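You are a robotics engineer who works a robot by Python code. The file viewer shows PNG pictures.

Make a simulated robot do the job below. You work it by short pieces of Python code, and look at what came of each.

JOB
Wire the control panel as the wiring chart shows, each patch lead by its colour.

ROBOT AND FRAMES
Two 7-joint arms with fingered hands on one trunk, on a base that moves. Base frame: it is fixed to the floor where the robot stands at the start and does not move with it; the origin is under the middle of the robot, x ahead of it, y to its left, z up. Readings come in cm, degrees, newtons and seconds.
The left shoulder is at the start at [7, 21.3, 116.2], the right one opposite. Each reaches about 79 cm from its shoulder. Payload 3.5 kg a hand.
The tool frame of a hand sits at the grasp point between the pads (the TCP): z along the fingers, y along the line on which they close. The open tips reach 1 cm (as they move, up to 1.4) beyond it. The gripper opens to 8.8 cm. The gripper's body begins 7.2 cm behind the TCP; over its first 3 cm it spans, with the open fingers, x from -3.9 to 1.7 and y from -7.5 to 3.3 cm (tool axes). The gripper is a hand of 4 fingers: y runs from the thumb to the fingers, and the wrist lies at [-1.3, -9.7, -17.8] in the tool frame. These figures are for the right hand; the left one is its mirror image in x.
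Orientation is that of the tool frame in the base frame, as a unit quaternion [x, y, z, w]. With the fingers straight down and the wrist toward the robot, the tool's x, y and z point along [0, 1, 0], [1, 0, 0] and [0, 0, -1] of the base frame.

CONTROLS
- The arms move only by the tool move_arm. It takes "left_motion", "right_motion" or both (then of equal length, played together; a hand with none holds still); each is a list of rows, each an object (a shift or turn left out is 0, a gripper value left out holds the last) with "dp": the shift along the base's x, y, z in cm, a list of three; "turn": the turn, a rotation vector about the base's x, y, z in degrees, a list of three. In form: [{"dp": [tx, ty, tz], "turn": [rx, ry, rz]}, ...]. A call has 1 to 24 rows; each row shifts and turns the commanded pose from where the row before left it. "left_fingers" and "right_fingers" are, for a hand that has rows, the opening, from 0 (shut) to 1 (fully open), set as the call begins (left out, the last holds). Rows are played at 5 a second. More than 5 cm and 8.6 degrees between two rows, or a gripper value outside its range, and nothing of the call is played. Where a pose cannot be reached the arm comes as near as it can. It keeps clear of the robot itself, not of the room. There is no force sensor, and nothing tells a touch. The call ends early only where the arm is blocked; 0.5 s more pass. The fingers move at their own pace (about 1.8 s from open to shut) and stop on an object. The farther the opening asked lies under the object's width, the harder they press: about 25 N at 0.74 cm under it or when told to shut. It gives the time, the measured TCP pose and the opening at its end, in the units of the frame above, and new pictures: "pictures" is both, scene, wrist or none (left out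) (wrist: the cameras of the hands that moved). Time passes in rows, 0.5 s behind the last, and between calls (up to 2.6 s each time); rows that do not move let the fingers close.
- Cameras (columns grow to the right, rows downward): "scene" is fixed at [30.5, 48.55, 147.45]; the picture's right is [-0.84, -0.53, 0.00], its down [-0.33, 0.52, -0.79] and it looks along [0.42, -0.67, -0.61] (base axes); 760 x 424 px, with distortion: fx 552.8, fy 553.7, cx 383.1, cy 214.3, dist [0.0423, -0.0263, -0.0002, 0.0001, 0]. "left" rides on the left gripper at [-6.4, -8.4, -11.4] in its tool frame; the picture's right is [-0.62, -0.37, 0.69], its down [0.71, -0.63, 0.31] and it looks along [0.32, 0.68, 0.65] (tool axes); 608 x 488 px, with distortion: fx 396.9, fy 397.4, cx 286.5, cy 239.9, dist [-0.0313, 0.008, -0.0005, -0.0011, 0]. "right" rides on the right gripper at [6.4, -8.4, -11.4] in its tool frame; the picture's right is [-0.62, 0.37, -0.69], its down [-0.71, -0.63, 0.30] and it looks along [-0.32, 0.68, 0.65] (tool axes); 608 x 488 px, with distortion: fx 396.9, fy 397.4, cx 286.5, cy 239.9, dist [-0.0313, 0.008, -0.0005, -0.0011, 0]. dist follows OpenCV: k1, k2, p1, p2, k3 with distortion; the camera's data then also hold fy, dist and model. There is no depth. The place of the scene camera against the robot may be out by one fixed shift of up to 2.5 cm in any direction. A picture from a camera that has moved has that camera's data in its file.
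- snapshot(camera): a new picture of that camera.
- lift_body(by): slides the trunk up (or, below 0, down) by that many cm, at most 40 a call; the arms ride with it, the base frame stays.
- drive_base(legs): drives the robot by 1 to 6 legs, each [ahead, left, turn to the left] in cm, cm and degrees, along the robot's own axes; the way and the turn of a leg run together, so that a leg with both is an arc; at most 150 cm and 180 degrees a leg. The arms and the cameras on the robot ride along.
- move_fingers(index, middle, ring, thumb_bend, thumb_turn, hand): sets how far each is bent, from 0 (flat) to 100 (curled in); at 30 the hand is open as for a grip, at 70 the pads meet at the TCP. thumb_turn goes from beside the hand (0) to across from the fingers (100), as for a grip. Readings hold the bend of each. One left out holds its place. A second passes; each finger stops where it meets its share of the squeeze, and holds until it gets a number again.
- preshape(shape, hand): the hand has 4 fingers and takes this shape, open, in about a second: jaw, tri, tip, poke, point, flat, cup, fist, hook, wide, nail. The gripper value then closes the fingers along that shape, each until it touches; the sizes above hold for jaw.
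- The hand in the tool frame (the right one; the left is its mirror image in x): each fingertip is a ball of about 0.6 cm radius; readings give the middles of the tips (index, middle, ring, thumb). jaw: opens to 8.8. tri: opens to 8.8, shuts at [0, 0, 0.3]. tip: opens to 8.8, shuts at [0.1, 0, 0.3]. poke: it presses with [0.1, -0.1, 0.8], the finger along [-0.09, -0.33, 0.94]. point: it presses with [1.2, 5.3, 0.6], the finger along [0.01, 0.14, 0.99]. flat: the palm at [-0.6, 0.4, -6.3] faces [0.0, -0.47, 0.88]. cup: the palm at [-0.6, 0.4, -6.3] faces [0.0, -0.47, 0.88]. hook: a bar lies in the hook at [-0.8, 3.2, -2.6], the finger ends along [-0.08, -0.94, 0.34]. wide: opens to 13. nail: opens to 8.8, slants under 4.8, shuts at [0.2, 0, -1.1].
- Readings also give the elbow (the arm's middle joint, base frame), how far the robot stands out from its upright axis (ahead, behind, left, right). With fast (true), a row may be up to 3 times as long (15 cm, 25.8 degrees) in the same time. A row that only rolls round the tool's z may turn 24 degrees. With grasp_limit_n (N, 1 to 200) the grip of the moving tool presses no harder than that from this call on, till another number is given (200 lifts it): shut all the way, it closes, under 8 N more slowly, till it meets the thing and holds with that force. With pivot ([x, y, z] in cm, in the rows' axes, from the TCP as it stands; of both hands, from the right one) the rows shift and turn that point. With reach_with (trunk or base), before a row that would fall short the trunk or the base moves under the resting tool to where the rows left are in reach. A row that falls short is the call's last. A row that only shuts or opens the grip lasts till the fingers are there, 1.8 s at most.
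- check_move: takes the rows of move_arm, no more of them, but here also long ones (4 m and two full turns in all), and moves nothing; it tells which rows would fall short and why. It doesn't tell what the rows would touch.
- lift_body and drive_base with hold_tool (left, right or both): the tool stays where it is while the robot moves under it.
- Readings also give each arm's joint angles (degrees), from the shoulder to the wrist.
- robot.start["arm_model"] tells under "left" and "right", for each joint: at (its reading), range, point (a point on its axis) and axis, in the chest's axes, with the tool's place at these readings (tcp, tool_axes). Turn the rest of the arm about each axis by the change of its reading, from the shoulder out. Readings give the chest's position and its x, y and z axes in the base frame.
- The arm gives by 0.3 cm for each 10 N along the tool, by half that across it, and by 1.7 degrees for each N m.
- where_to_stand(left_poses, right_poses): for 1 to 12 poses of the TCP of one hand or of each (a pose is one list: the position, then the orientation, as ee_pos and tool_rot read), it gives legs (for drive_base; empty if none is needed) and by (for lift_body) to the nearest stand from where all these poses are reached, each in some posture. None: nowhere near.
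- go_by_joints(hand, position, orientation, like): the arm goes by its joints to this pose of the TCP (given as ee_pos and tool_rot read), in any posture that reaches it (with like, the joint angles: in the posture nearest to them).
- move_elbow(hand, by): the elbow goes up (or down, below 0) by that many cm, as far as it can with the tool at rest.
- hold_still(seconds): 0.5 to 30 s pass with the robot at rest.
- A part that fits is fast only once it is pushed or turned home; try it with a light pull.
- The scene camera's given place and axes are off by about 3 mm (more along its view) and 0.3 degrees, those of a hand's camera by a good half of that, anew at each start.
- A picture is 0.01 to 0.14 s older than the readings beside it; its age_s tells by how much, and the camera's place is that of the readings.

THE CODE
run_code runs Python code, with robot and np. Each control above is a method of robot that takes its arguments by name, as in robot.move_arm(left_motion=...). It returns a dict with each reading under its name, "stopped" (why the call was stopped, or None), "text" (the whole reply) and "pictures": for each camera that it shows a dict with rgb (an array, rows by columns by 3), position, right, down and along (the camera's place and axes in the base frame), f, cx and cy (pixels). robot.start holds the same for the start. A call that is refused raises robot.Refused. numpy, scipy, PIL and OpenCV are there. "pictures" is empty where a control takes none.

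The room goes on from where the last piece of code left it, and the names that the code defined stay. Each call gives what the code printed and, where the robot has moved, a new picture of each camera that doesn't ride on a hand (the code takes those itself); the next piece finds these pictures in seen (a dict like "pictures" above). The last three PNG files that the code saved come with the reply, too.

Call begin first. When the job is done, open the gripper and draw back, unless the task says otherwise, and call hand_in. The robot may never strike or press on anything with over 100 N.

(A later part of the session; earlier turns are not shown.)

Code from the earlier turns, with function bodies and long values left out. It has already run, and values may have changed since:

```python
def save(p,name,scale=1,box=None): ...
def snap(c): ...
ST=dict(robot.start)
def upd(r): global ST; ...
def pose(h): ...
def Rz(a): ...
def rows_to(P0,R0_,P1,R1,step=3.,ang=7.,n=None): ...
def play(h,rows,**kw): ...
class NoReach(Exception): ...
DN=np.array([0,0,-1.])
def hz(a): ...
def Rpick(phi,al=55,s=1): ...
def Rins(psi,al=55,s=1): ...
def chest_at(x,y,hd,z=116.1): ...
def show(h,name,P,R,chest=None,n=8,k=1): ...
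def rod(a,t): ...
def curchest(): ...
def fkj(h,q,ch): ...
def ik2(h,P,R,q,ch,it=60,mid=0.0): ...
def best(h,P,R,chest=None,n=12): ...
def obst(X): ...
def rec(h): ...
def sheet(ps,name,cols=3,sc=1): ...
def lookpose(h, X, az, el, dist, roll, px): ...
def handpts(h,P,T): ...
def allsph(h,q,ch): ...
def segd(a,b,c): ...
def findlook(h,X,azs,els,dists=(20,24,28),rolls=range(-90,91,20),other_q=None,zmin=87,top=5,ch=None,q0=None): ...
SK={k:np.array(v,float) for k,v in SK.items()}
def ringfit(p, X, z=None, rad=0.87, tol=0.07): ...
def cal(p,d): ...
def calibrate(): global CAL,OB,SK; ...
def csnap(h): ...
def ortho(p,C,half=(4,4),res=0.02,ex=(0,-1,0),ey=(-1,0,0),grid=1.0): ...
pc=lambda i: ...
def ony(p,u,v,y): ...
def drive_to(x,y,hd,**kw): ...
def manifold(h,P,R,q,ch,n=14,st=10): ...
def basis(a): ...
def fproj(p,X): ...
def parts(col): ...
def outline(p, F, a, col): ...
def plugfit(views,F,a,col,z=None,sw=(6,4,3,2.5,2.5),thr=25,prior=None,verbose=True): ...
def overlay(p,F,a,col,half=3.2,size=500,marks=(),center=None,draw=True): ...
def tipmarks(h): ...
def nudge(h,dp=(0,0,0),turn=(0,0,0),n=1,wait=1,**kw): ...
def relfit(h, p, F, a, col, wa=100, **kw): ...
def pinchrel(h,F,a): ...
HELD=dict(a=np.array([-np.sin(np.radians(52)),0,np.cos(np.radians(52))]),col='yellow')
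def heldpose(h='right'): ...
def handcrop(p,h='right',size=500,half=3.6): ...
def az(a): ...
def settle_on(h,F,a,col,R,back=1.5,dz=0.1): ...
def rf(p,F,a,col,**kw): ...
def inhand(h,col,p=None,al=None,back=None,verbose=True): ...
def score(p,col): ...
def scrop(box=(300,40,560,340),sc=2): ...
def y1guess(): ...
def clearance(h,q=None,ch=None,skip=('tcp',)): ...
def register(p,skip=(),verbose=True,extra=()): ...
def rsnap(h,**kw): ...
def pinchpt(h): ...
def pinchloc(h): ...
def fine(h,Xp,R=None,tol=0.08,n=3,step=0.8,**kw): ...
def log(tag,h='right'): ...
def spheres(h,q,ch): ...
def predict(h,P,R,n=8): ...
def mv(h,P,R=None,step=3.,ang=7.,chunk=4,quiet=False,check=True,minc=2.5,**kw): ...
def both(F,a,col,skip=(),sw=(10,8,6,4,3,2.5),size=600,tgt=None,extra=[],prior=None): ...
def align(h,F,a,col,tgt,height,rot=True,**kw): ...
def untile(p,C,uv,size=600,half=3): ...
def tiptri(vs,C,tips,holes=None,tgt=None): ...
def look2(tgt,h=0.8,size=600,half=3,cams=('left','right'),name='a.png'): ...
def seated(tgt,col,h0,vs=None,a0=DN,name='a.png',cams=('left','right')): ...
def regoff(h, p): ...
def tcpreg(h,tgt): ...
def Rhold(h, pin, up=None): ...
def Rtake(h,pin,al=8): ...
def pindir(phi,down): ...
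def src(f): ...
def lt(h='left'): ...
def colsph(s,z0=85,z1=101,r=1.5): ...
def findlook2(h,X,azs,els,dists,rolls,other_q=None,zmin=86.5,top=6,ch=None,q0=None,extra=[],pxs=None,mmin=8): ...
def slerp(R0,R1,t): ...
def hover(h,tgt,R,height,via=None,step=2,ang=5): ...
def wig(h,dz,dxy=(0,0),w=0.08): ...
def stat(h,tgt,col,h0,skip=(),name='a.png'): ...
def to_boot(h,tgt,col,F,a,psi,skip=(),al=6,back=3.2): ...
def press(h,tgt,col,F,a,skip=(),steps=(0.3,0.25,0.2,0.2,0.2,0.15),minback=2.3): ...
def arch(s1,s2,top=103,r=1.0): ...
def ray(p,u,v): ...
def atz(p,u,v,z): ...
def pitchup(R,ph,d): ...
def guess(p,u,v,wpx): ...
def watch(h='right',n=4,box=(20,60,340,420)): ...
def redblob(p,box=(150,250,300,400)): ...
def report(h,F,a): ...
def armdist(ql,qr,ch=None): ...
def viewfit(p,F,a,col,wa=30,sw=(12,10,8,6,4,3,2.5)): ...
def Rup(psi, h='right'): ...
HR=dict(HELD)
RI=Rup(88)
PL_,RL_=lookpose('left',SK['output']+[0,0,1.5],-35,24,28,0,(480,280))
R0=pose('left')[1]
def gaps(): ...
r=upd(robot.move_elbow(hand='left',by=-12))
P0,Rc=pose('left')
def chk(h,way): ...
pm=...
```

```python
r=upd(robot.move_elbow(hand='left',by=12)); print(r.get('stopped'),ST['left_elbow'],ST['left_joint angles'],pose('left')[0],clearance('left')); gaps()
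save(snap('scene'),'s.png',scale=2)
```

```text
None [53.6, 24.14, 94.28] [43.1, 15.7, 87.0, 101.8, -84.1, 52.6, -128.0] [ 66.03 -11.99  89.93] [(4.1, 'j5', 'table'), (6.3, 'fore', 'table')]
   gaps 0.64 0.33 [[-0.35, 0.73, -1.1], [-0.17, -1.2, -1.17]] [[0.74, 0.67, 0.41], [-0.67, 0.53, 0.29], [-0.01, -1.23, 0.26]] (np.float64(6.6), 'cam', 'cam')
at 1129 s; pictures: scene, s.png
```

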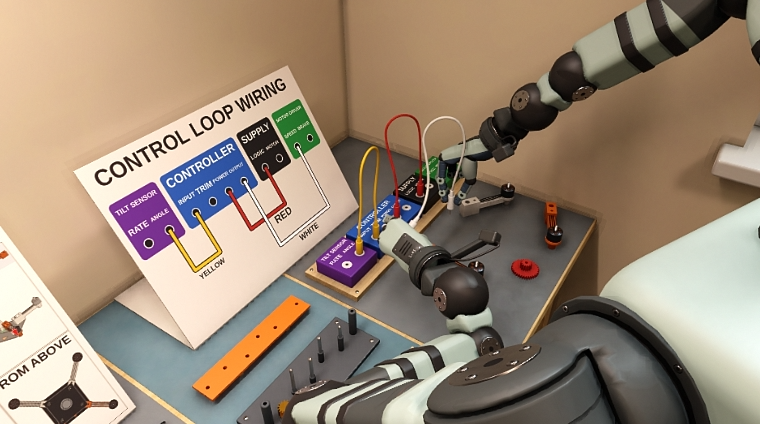

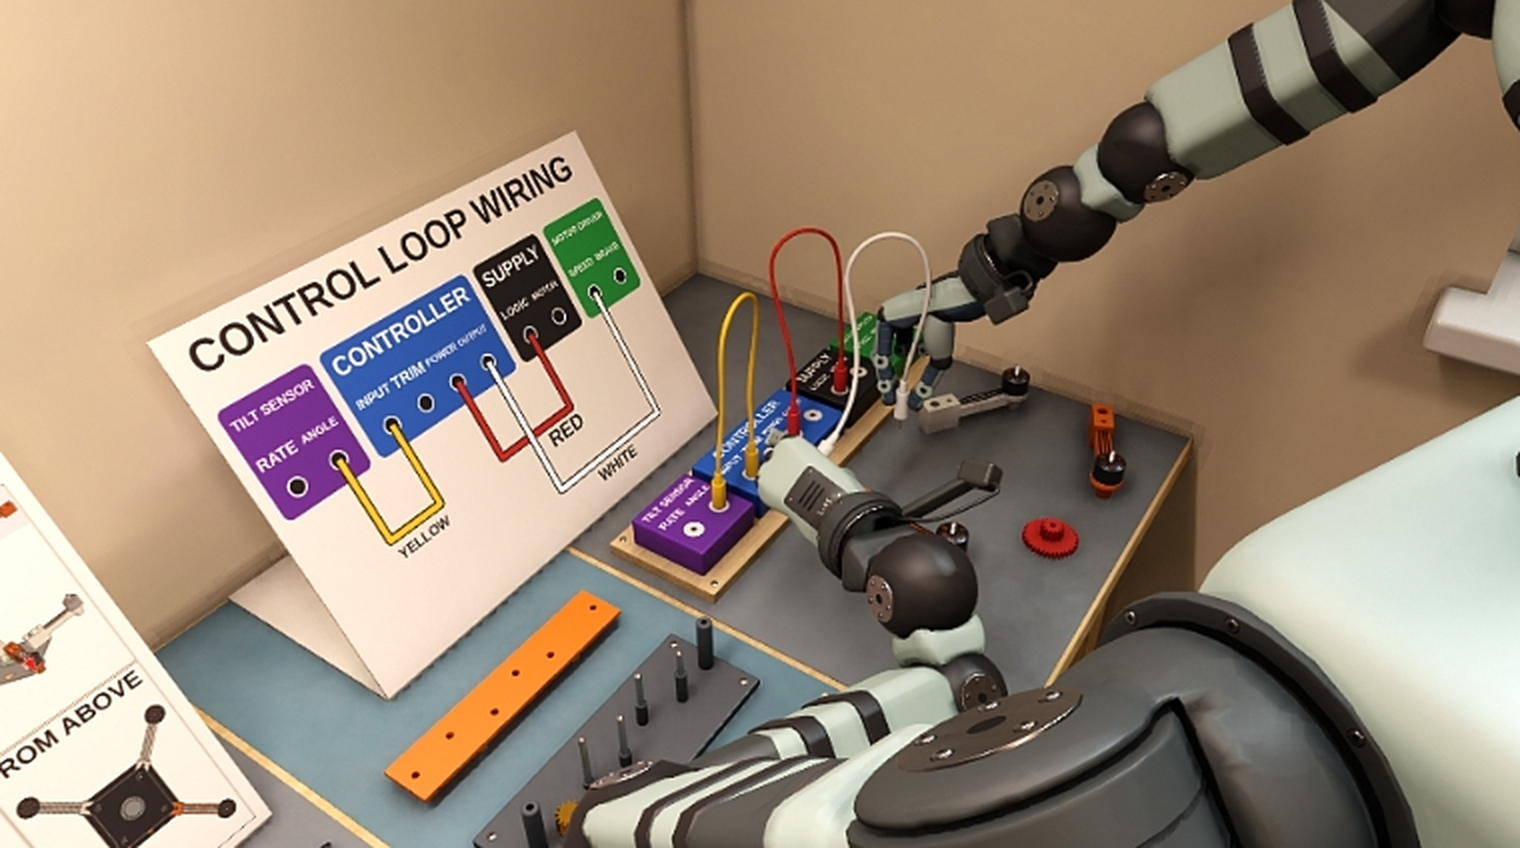

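```python
HELD.update(HR)
tipl=HELD['F']+HELD['a']*1.35
try:
    mv('right',SK['output']+[-6,0,3.0]-RI.apply(tipl),RI,step=1.5); s1=scrop((330,90,530,260),3)
    hover('right','output',RI,2.0,step=1.0); gaps()
except NoReach as e: print('NR',e)
sheet([s1,scrop((330,90,530,260),3)],'s.png',cols=2)
SKP=('input','angle','power','logic')
sheet([csnap('left'),csnap('right')],'w.png',cols=2)
F,a=heldpose('right')
F,a,vs=both(F,a,'white',skip=('output',)+SKP,tgt='output',sw=(10,8,6,4,3,2.5))
report('right',F,a)
```

```text
right [ 67.49 -24.95  90.14] err [ 0.17 -0.05  0.  ] 0.5 q [116.  19.  27.  83.   2. -11. -33.] elb [ 34. -29. 126.] gap 0.33 [(10.0, 'elbow', 'wall'), (10.1, 'j5', 'wall')]
right [ 73.21 -24.72  89.17] err [-0.11  0.18  0.03] 0.2 q [107.  12.  29.  63.   2. -19. -31.] elb [ 38. -27. 122.] gap 0.33 [(9.5, 'palm', 'panel'), (10.9, 'j5', 'wall')]
   gaps 0.64 0.33 [[-0.35, 0.73, -1.1], [-0.17, -1.2, -1.17]] [[0.74, 0.67, 0.41], [-0.67, 0.53, 0.29], [-0.01, -1.23, 0.26]] (np.float64(11.6), 'palm', 'cam')
reg 1 [-0.19  0.18  0.   -0.05 -0.05  0.02] rms 0.01
reg 2 [-0.05 -0.    0.09  0.04 -0.03 -0.07] rms 0.02
F [ 73.1  -24.29  87.18] a [-0.01  0.04 -1.  ] az 97.0 n [79, 68] med 0.28 bias [-0.14  0.03]
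tip [ 73.09 -24.23  85.83] rel [0.07 0.41 1.93] tilt 2.5
alpha 11 yaw -0 back 1.71 axis at pinch (tool) [ 0.27 -0.11  0.36] tips [[0.74, 0.67, 0.41], [-0.67, 0.53, 0.29], [-0.01, -1.23, 0.26]] gap 0.33
at 1133 s; pictures: scene, s.png, w.png, a.png
```

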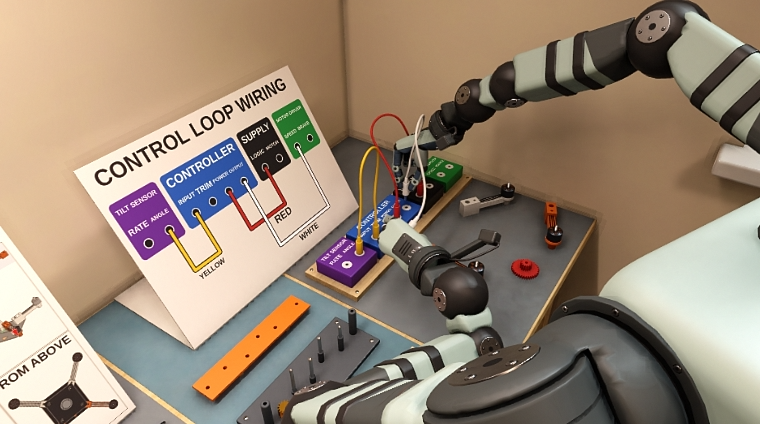

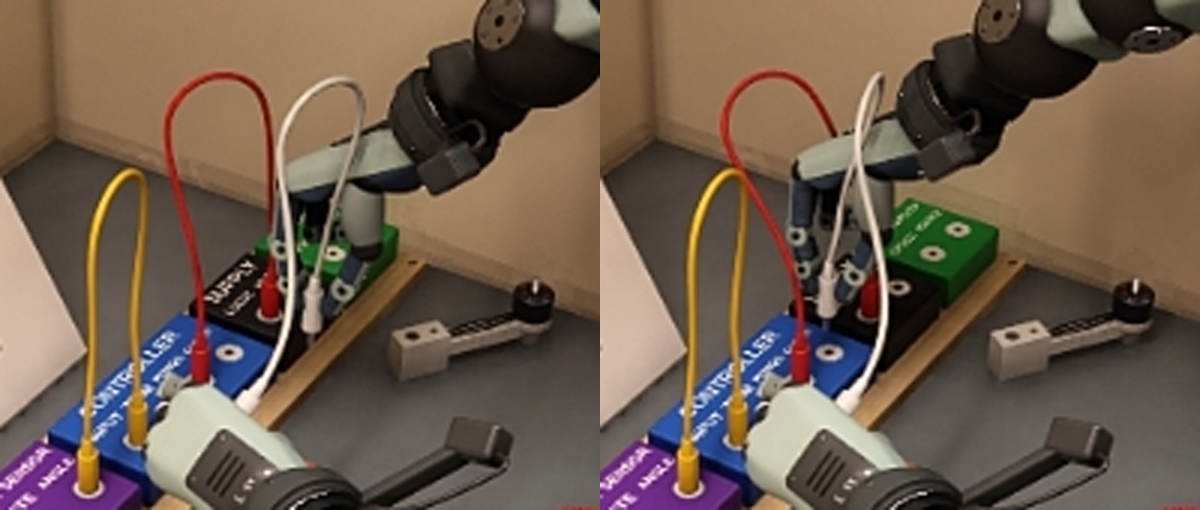

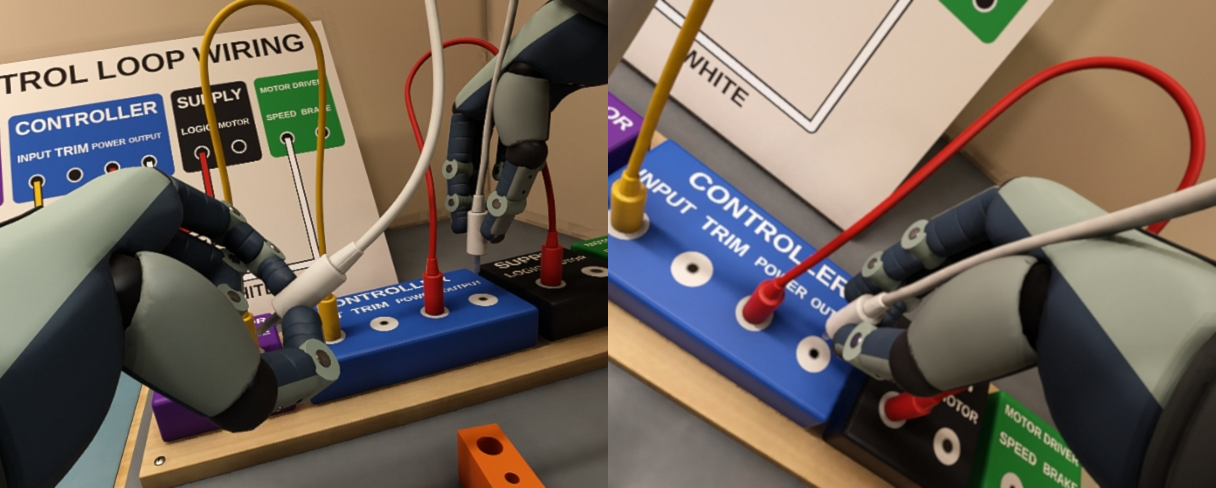

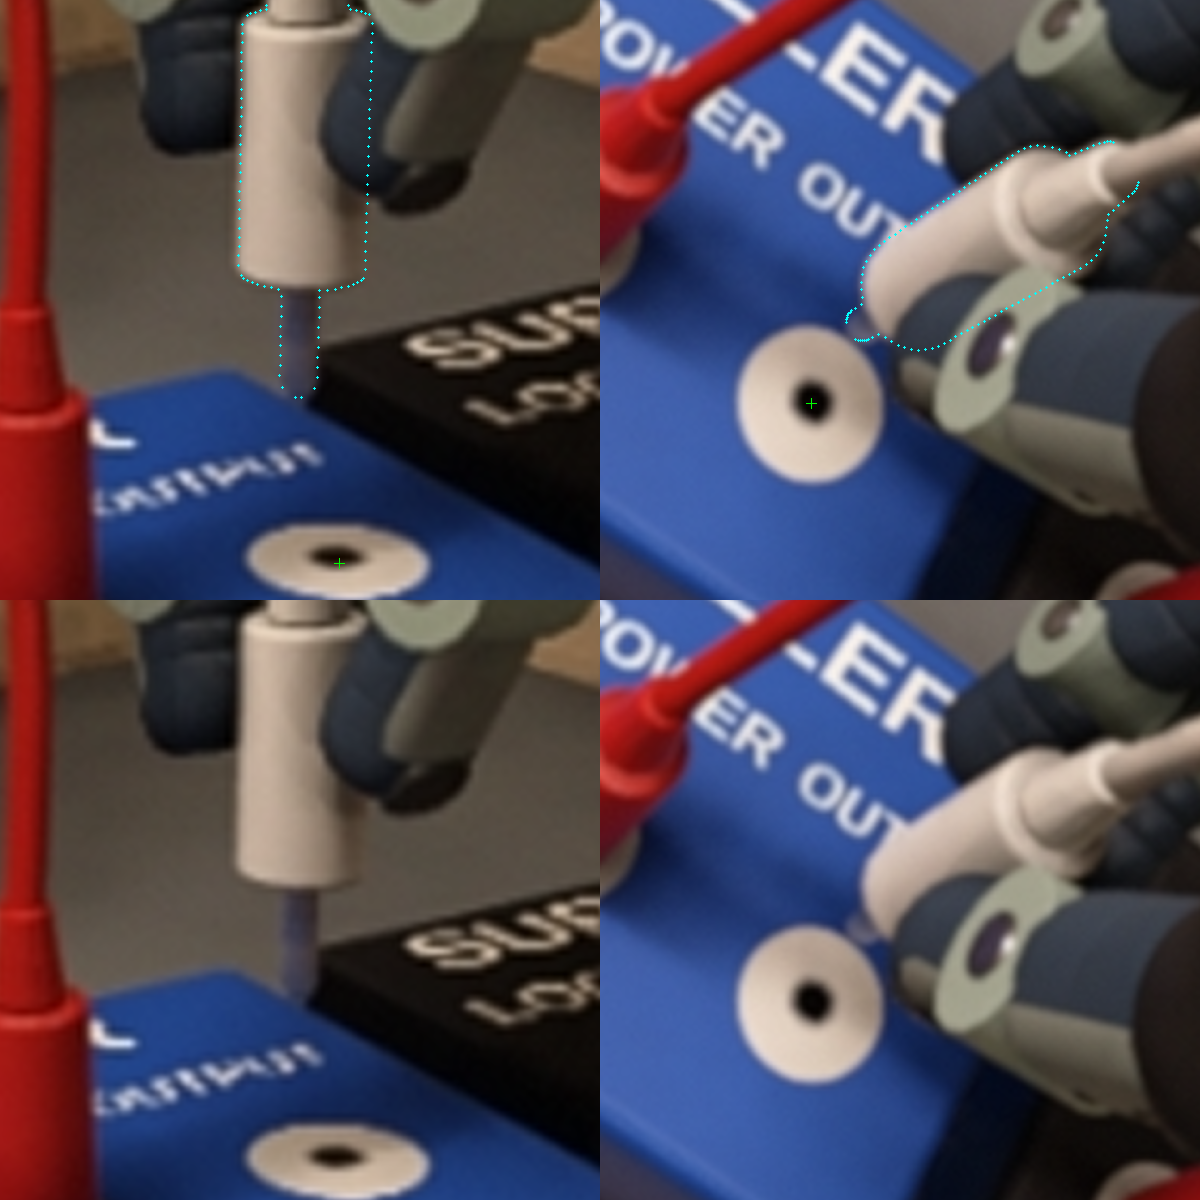

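```python
F,a=align('right',F,a,'white','output',0.45)
a0=a.copy()
F,a,vs=both(F,a,'white',skip=('output',)+SKP,tgt='output',prior=lambda Fn,an:10*(an-a0))
vs,C,ims=look2('output',name='a.png')
```

```text
reg 1 [-0.17  0.18  0.   -0.05 -0.05  0.02] rms 0.01
reg 2 [-0.02 -0.01  0.14  0.05 -0.02 -0.1 ] rms 0.02
F [ 73.08 -24.72  85.7 ] a [ 0.03 -0.01 -1.  ] az -24.3 n [88, 63] med 0.24 bias [0.13 0.15]
tip [ 73.12 -24.74  84.35] rel [ 0.1  -0.1   0.45] tilt 2.0
at 1135 s; pictures: scene, a.png
```

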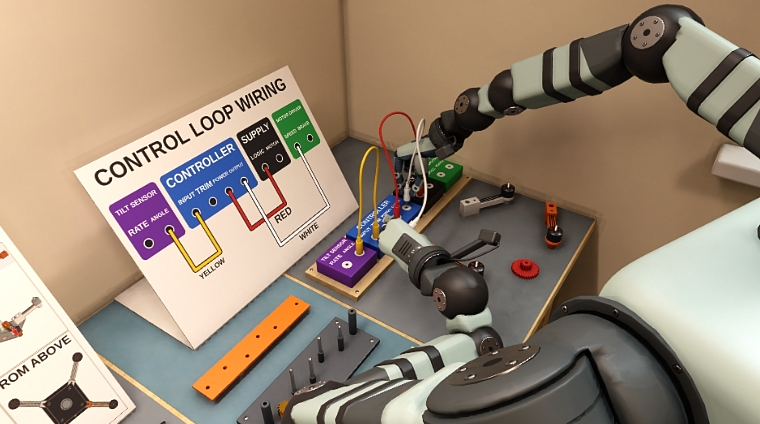

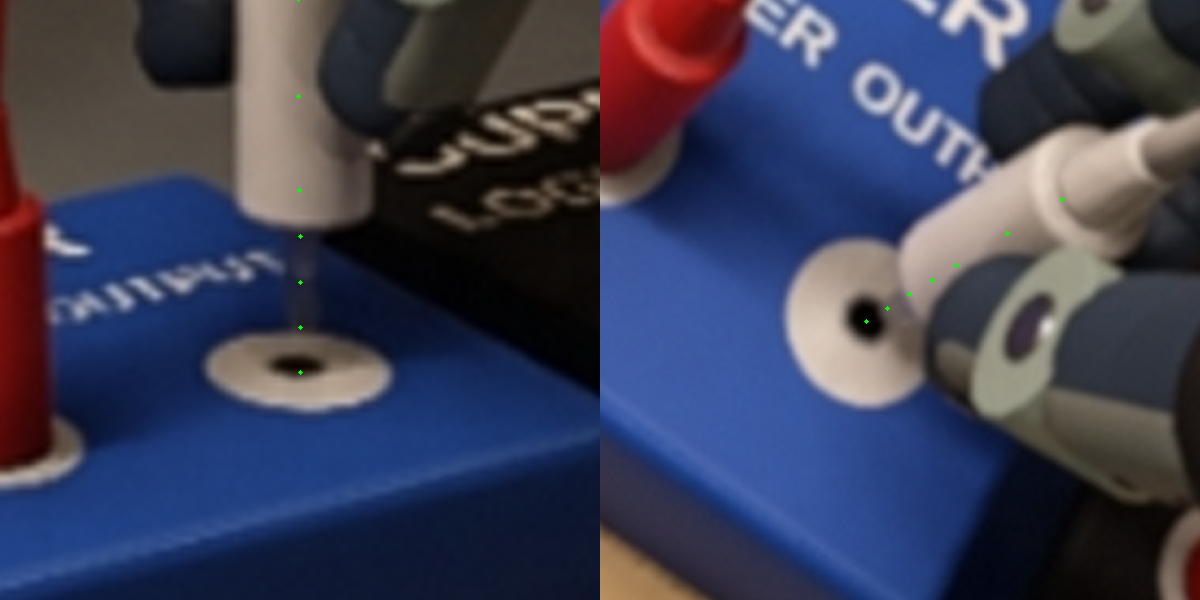

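```python
d=tiptri(vs,C,[(303,317),(304,308)],holes=[(296,365),(266,318)],tgt='output')
nudge('right',[-d[0]*0.9,-d[1]*0.9,-0.3],n=2,wait=2)
vs,C,ims=look2('output',name='a.png')
```

```text
hole [-0.01  0.04  0.09] [0.01 0.01]
ball centre rel [ 0.11 -0.18  0.45] [0.02 0.02]
at 1136 s; pictures: scene, a.png
```

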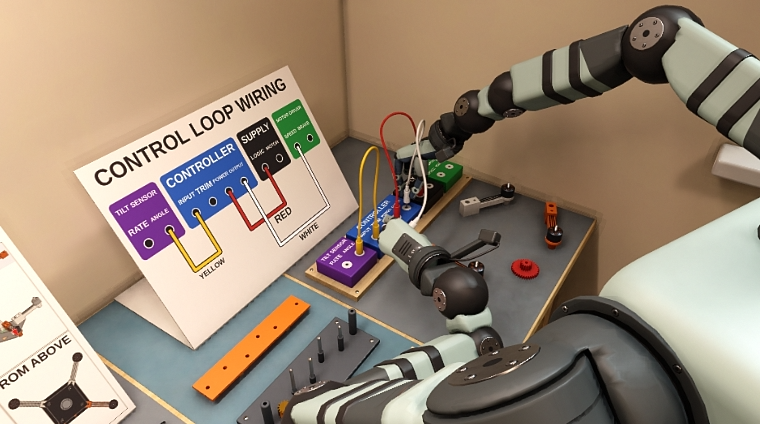

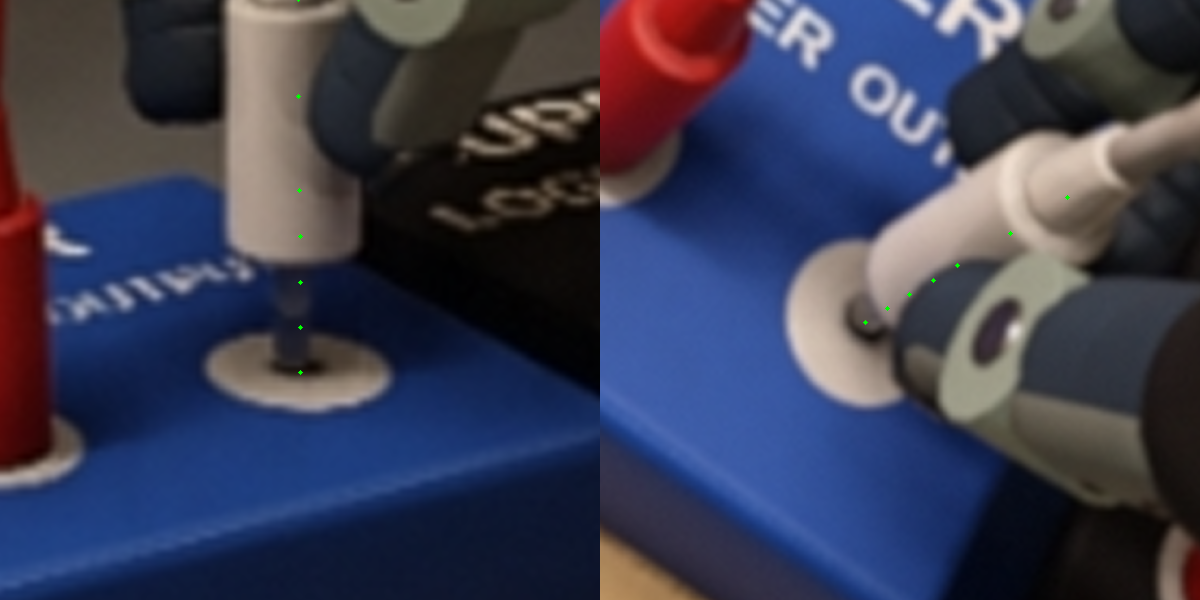

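```python
wig('right',0.35,(0,-0.02),w=0.04)
F,a,X=stat('right','output','white',1.1,skip=SKP,name=None)
play('right',[{}]*2,fingers=0.0,grasp_limit_n=8)
for k in range(2):
    h0=F[2]-83.9
    l=(F-1.6*a-SK['output'])[:2]
    wig('right',0.3,-0.6*l,w=0.07)
    F,a,X=stat('right','output','white',max(0,h0-0.2),skip=SKP)
    if F[2]-83.9<0.08 or X[2]-F[2]<1.15 or np.linalg.norm((F-1.6*a-SK['output'])[:2])>0.3: break
```

```text
face above socket 1.16 lean at 1.6 cm [-0.15  0.13] tilt 4.0
   gap 0.33 [[0.74, 0.67, 0.41], [-0.67, 0.53, 0.29], [-0.01, -1.23, 0.26]] pinch-F [-0.11 -0.11  1.64]
face above socket 1.02 lean at 1.6 cm [-0.03  0.13] tilt 2.6
   gap 0.29 [[0.84, 0.58, 0.39], [-0.78, 0.37, 0.15], [-0.01, -1.1, 0.23]] pinch-F [-0.2  -0.24  1.7 ]
face above socket 0.95 lean at 1.6 cm [0.04 0.1 ] tilt 1.6
   gap 0.2 [[0.88, 0.59, 0.34], [-0.82, 0.29, 0.15], [-0.01, -1.1, 0.23]] pinch-F [-0.22 -0.3   1.7 ]
at 1142 s; pictures: scene, a.png
```

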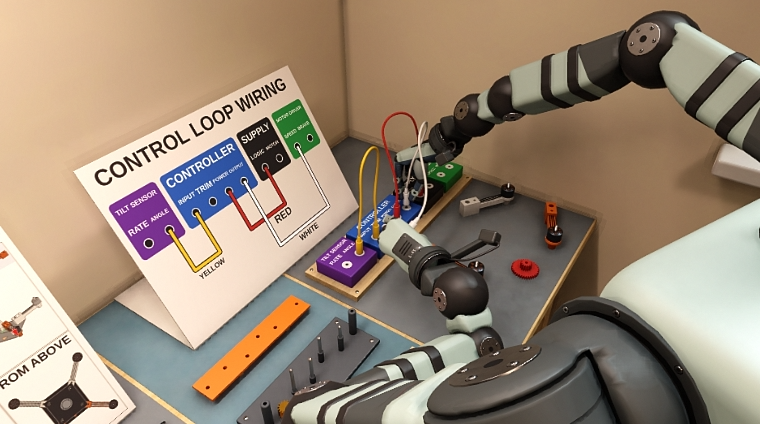

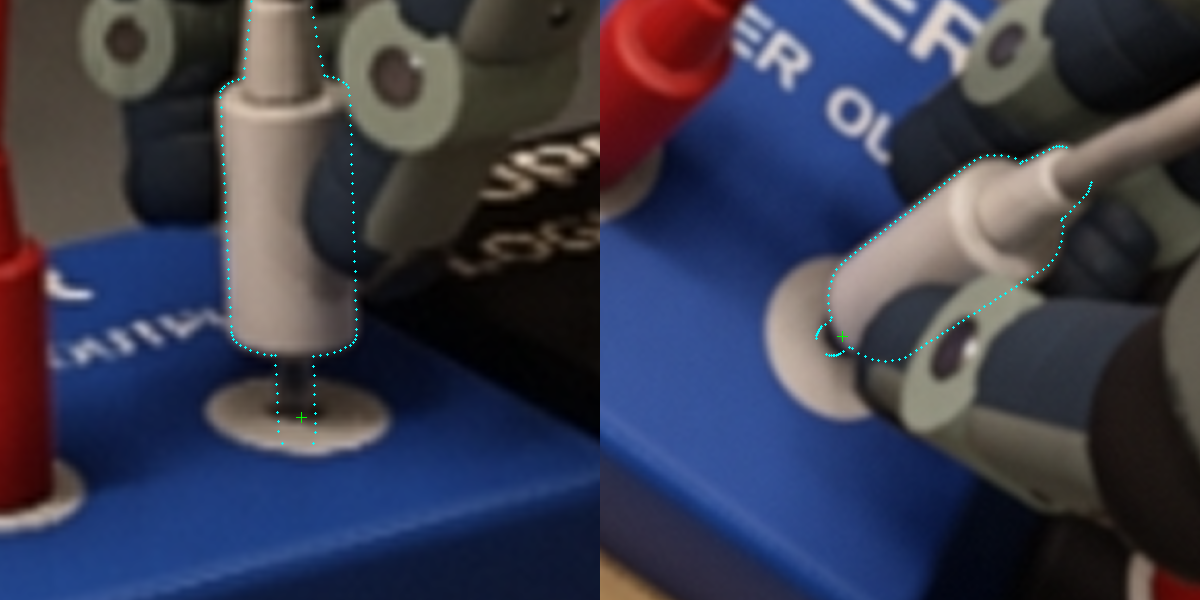

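```python
for k in range(2):
    h0=F[2]-83.9
    l=(F-1.6*a-SK['output'])[:2]-[0,0.04]
    wig('right',0.18,-0.5*l,w=0.1)
    F,a,X=stat('right','output','white',max(0,h0-0.2),skip=SKP)
    if F[2]-83.9<0.5 or X[2]-F[2]<1.15 or np.linalg.norm((F-1.6*a-SK['output'])[:2])>0.3 or ST['right_fingertips'][1][1]<0.05: break
```

```text
face above socket 0.74 lean at 1.6 cm [0.04 0.01] tilt 0.4
   gap 0.23 [[0.88, 0.59, 0.34], [-0.82, 0.29, 0.15], [-0.01, -1.1, 0.23]] pinch-F [-0.31 -0.27  1.7 ]
face above socket 0.66 lean at 1.6 cm [0.03 0.07] tilt 1.3
   gap 0.28 [[0.88, 0.59, 0.34], [-0.79, 0.19, 0.27], [0.13, -1.15, 0.2]] pinch-F [-0.38 -0.02  1.61]
at 1145 s; pictures: scene, a.png
```

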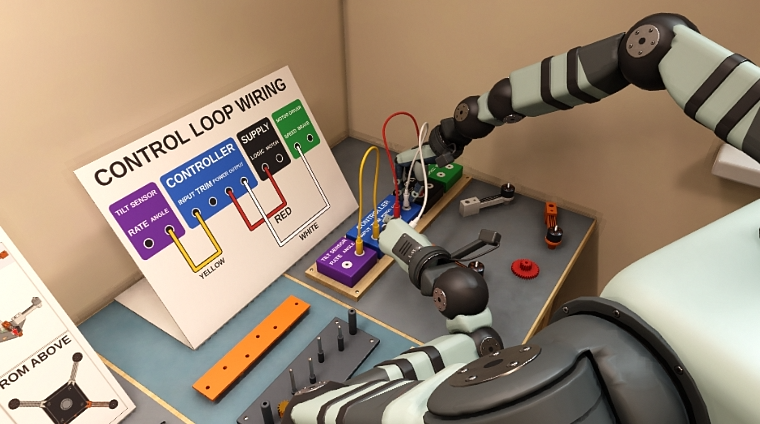

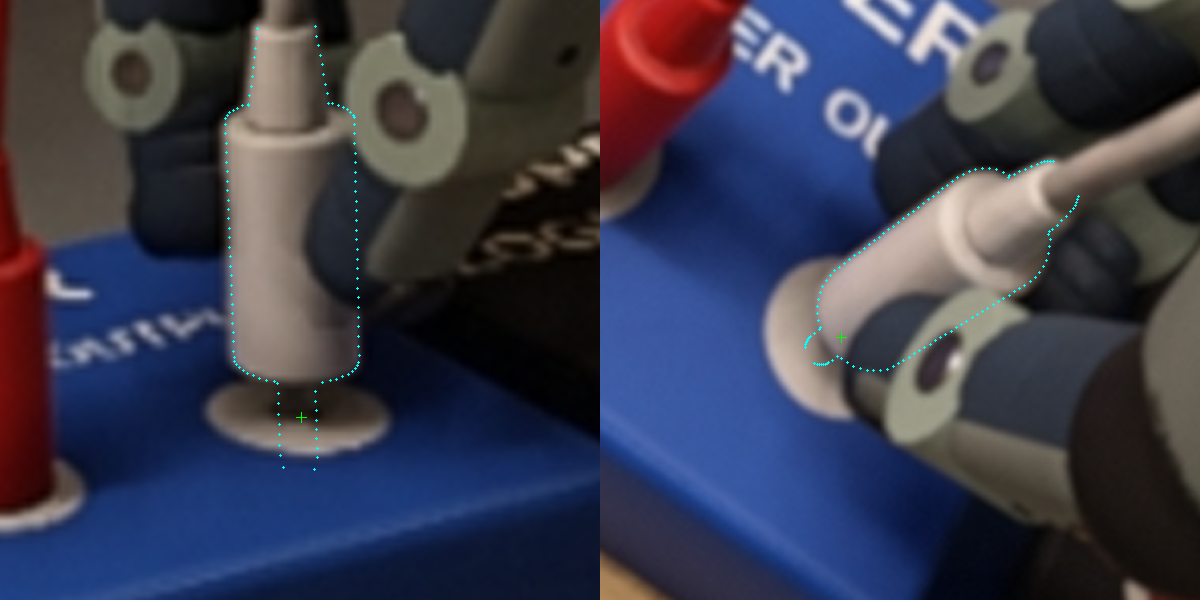

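```python
l=(F-1.6*a-SK['output'])[:2]-[0,0.04]
wig('right',0.18,-0.5*l,w=0.08)
F,a,X=stat('right','output','white',0.55,skip=SKP,name=None)
nudge('right',[0,0,0.15],wait=0)
F,a,X=to_boot('right','output','white',F,a,88,skip=SKP,al=5)
```

```text
face above socket 0.63 lean at 1.6 cm [0.09 0.03] tilt 1.3
   gap 0.28 [[0.88, 0.59, 0.34], [-0.79, 0.19, 0.27], [0.13, -1.15, 0.2]] pinch-F [-0.54 -0.18  1.71]
face above socket 0.58 lean at 1.6 cm [0.03 0.  ] tilt 0.2
   gap 2.7 [[0.68, 1.95, 0.38], [-0.63, 1.89, 0.26], [0.04, -1.96, 0.2]] pinch-F [ 0.   -0.28  1.56]
  pinch [ 72.96 -24.63  87.74] err [-0.04  0.09 -0.04] 0.2 gap 2.7 (8.6, 'palm', 'panel')
face above socket 0.65 lean at 1.6 cm [-0.01  0.04] tilt 1.2
   gap 2.7 [[0.68, 1.95, 0.38], [-0.63, 1.89, 0.26], [0.04, -1.96, 0.2]] pinch-F [ 0.12 -0.01  3.18]
face above socket 0.62 lean at 1.6 cm [ 0.06 -0.06] tilt 2.8
   gap 0.0 [[0.62, 0.11, 0.29], [-0.68, 0.67, 0.36], [-0.06, -0.91, 0.22]] pinch-F [-0.41 -0.13  3.07]
at 1154 s; pictures: scene, a.png
```

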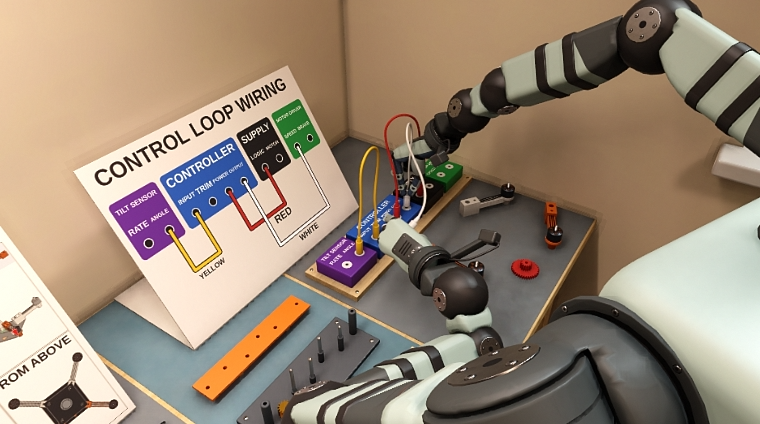

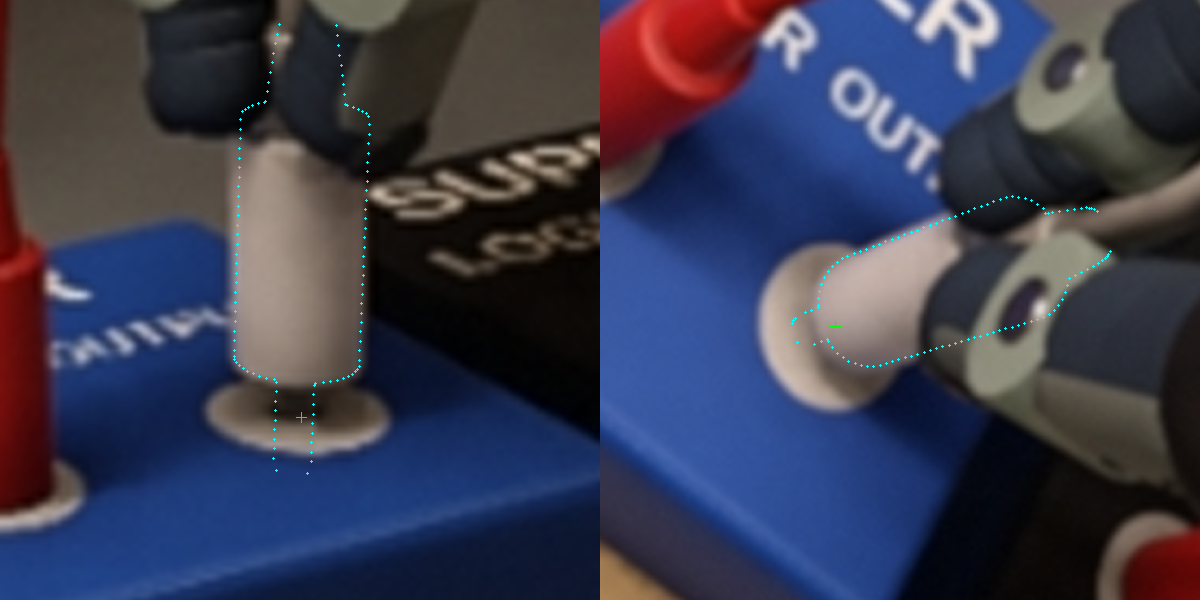

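```python
F,a,X,tot=press('right','output','white',F,a,skip=SKP,steps=(0.3,0.25,0.2,0.2,0.2,0.15))
```

```text
cmd 0.30 face above socket 0.71 lean at 1.6 cm [-0.11  0.05] tilt 2.8
   gap 0.0 [[0.81, 0.07, 0.28], [-0.85, 0.63, 0.42], [-0.06, -0.91, 0.22]] pinch-F [-0.4   0.1   2.91]
cmd 0.55 face above socket 0.73 lean at 1.6 cm [-0.05  0.04] tilt 3.9
   gap 0.0 [[0.75, 0.03, 0.34], [-0.85, 0.63, 0.42], [0.04, -0.81, 0.24]] pinch-F [-0.12 -0.04  2.92]
cmd 0.75 face above socket 0.70 lean at 1.6 cm [-0.02  0.07] tilt 2.9
   gap 0.0 [[0.75, 0.03, 0.34], [-0.85, 0.63, 0.42], [0.04, -0.81, 0.24]] pinch-F [-0.1  -0.    2.96]
cmd 0.95 face above socket 0.69 lean at 1.6 cm [-0.07  0.07] tilt 4.3
   gap 0.0 [[0.7, -0.02, 0.14], [-0.85, 0.63, 0.42], [0.04, -0.81, 0.24]] pinch-F [-0.25  0.18  2.78]
cmd 1.15 face above socket 0.66 lean at 1.6 cm [-0.06  0.06] tilt 3.9
   gap 0.0 [[0.7, -0.02, 0.14], [-0.85, 0.63, 0.42], [0.04, -0.81, 0.24]] pinch-F [-0.29  0.16  2.78]
cmd 1.30 face above socket -0.32 lean at 1.6 cm [ 0.47 -0.27] tilt 27.8
   gap 0.0 [[0.78, 0.05, 0.37], [-0.85, 0.63, 0.42], [0.04, -0.81, 0.24]] pinch-F [ 0.02 -0.15  3.35]
at 1159 s; pictures: scene, a.png
```

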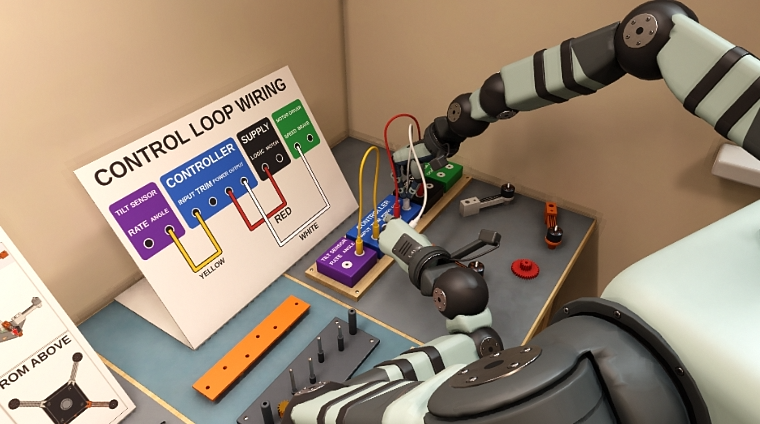

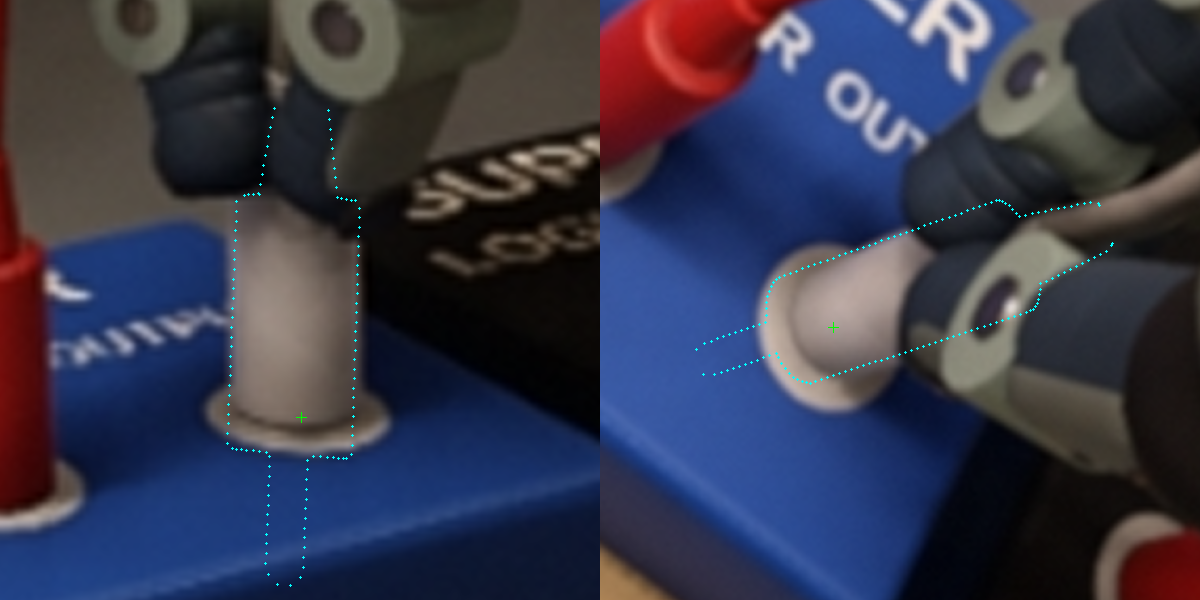

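```python
def zoom(tgt,h='left',half=1.6,size=500):
    p=csnap(h); return overlay(p,SK[tgt],DN,'white',size=size,half=half,center=SK[tgt]+[0,0,0.6],draw=False)
zs=[zoom('output')]
for k in range(2):
    nudge('right',[0,0,-0.18],wait=1); zs.append(zoom('output')); print(pinchpt('right'),ST['right_fingertips'])
sheet(zs,'a.png',cols=3)
```

```text
[ 72.91 -24.65  86.95] [[0.66, 0.08, 0.2], [-0.85, 0.63, 0.42], [-2.15, -0.38, -5.52], [0.04, -0.81, 0.24]]
[ 72.96 -24.68  86.94] [[0.66, 0.08, 0.2], [-0.85, 0.63, 0.42], [-2.15, -0.38, -5.52], [0.04, -0.81, 0.24]]
at 1160 s; pictures: scene, a.png
```

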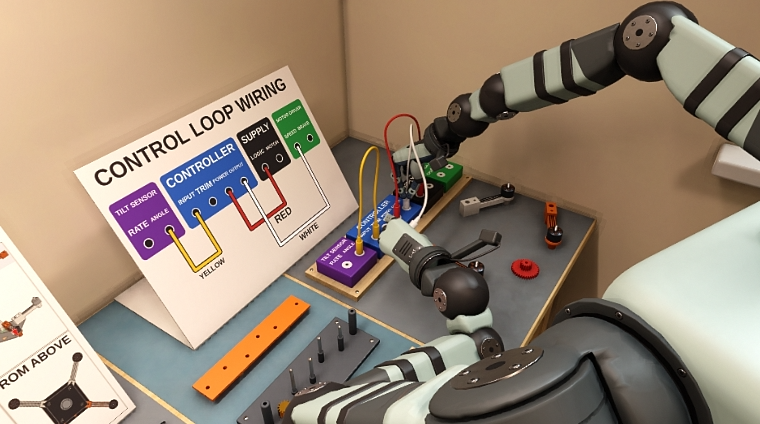

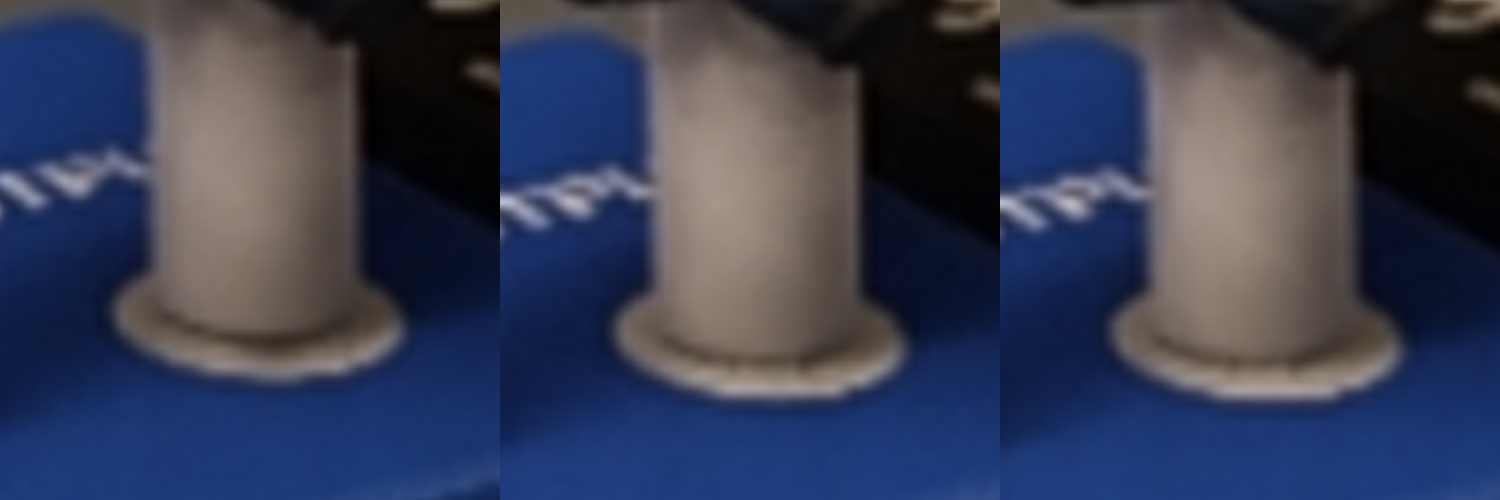

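```python
nudge('right',[0,0,0.9],n=2,wait=0)
play('right',[{}]*4,fingers=0.3)
sc=[]
nudge('right',[0,-2.0,1.8],n=3,wait=1); sc.append(scrop((340,90,520,250),3)); p1=csnap('left')
nudge('right',[-3,-0.3,0.5],n=3,wait=1); sc.append(scrop((340,90,520,250),3))
nudge('right',[-4,-0.5,0.5],n=4,wait=1); sc.append(scrop((340,90,520,250),3))
sheet(sc,'s.png',cols=3); sheet([p1,csnap('left'),csnap('right')],'w.png',cols=3); gaps(); print(clearance('right'))
```

```text
gaps 0.67 2.58 [[-0.41, 0.69, -1.09], [-0.3, -1.22, -1.19]] [[0.82, 1.91, 0.35], [-0.7, 1.93, 0.27], [-0.03, -1.97, 0.22]] (np.float64(9.3), 'cam', 'cam')
[(10.3, 'j5', 'wall'), (10.4, 'elbow', 'wall')]
at 1166 s; pictures: scene, s.png, w.png
```

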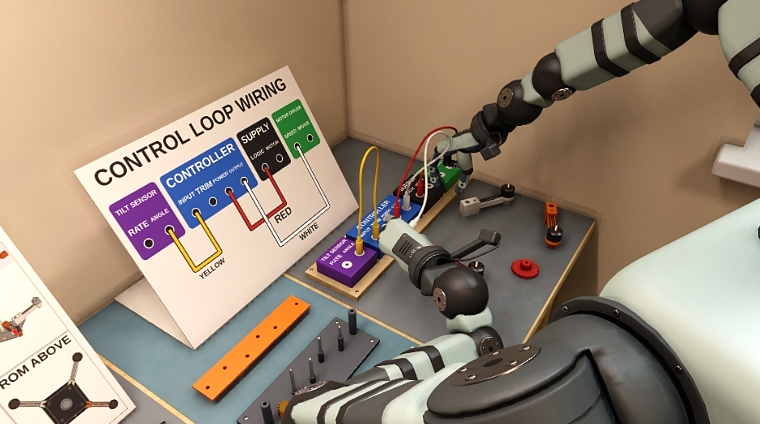

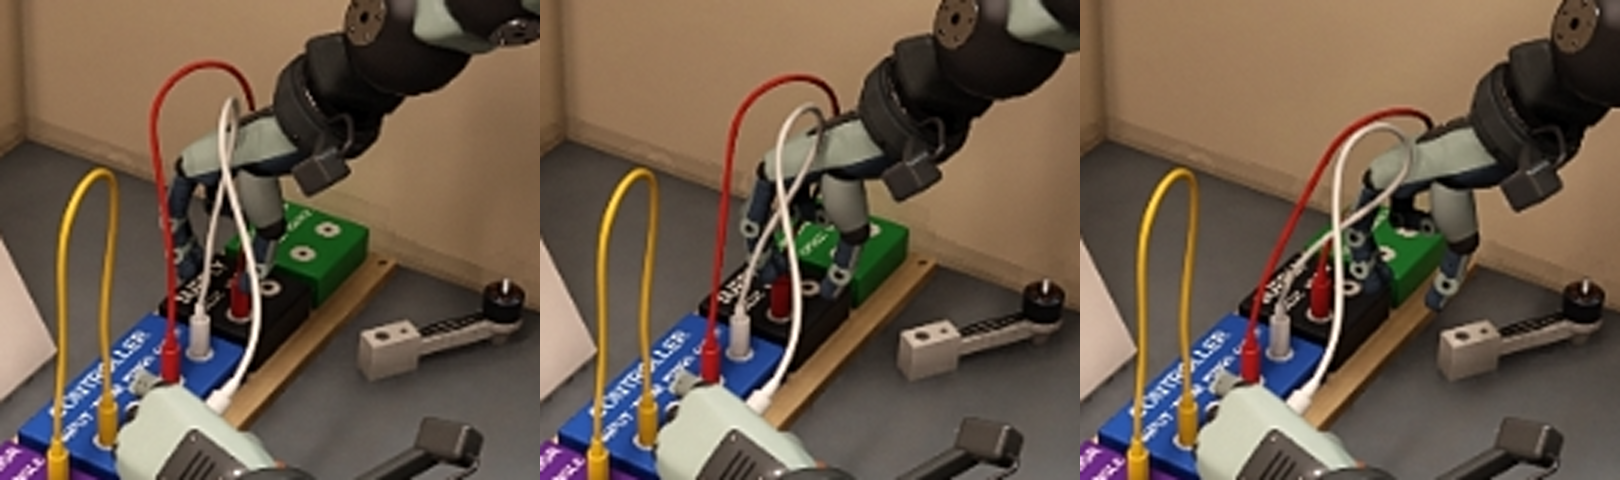

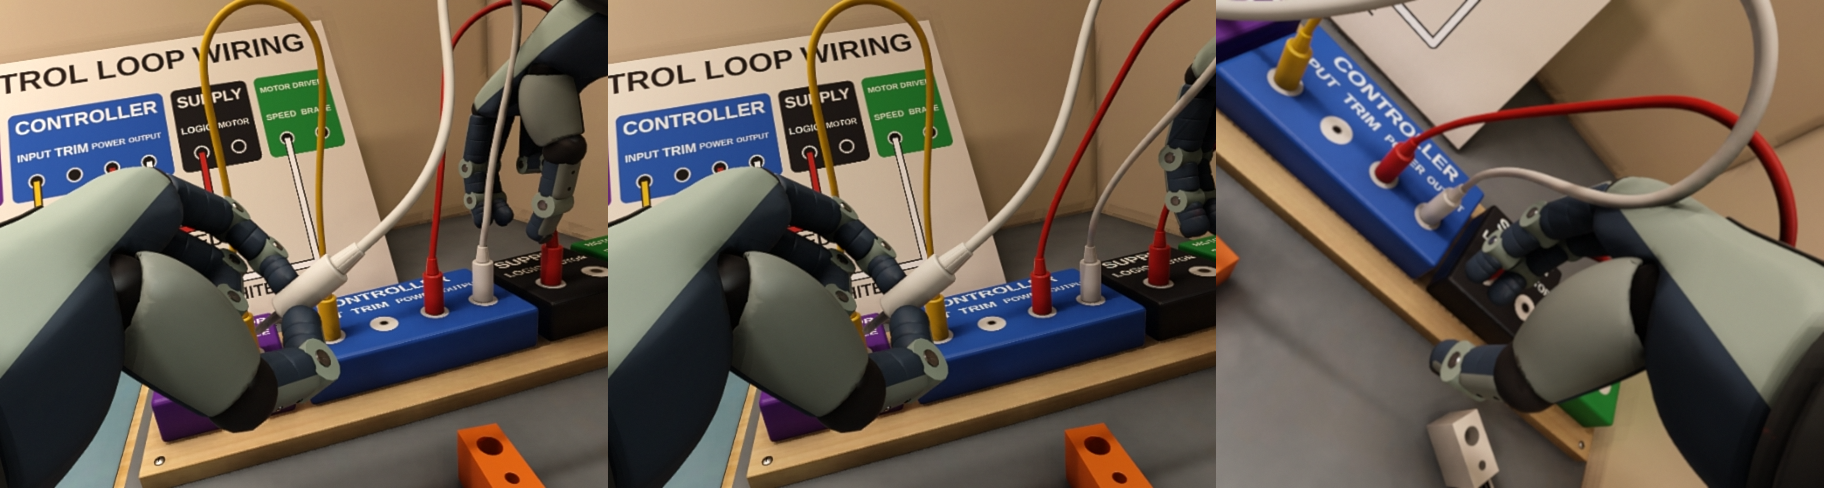

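```python
sc=[]
nudge('right',[-1.5,2.0,0],n=3,wait=1); sc.append(scrop((340,90,520,250),3)); p1=csnap('right')
nudge('right',[-2.5,0.5,0],n=3,wait=1); sc.append(scrop((340,90,520,250),3))
sheet(sc,'s.png',cols=2); sheet([p1,csnap('left'),csnap('right')],'w.png',cols=3); gaps(); print(pose('right')[0],clearance('right'))
```

```text
gaps 0.67 2.58 [[-0.41, 0.69, -1.09], [-0.3, -1.22, -1.19]] [[0.82, 1.91, 0.35], [-0.7, 1.93, 0.27], [-0.03, -1.97, 0.22]] (np.float64(6.2), 'cam', 'cam')
[ 61.99 -25.21  90.04] [(10.0, 'elbow', 'wall'), (11.7, 'fore', 'wall')]
at 1168 s; pictures: scene, s.png, w.png
```

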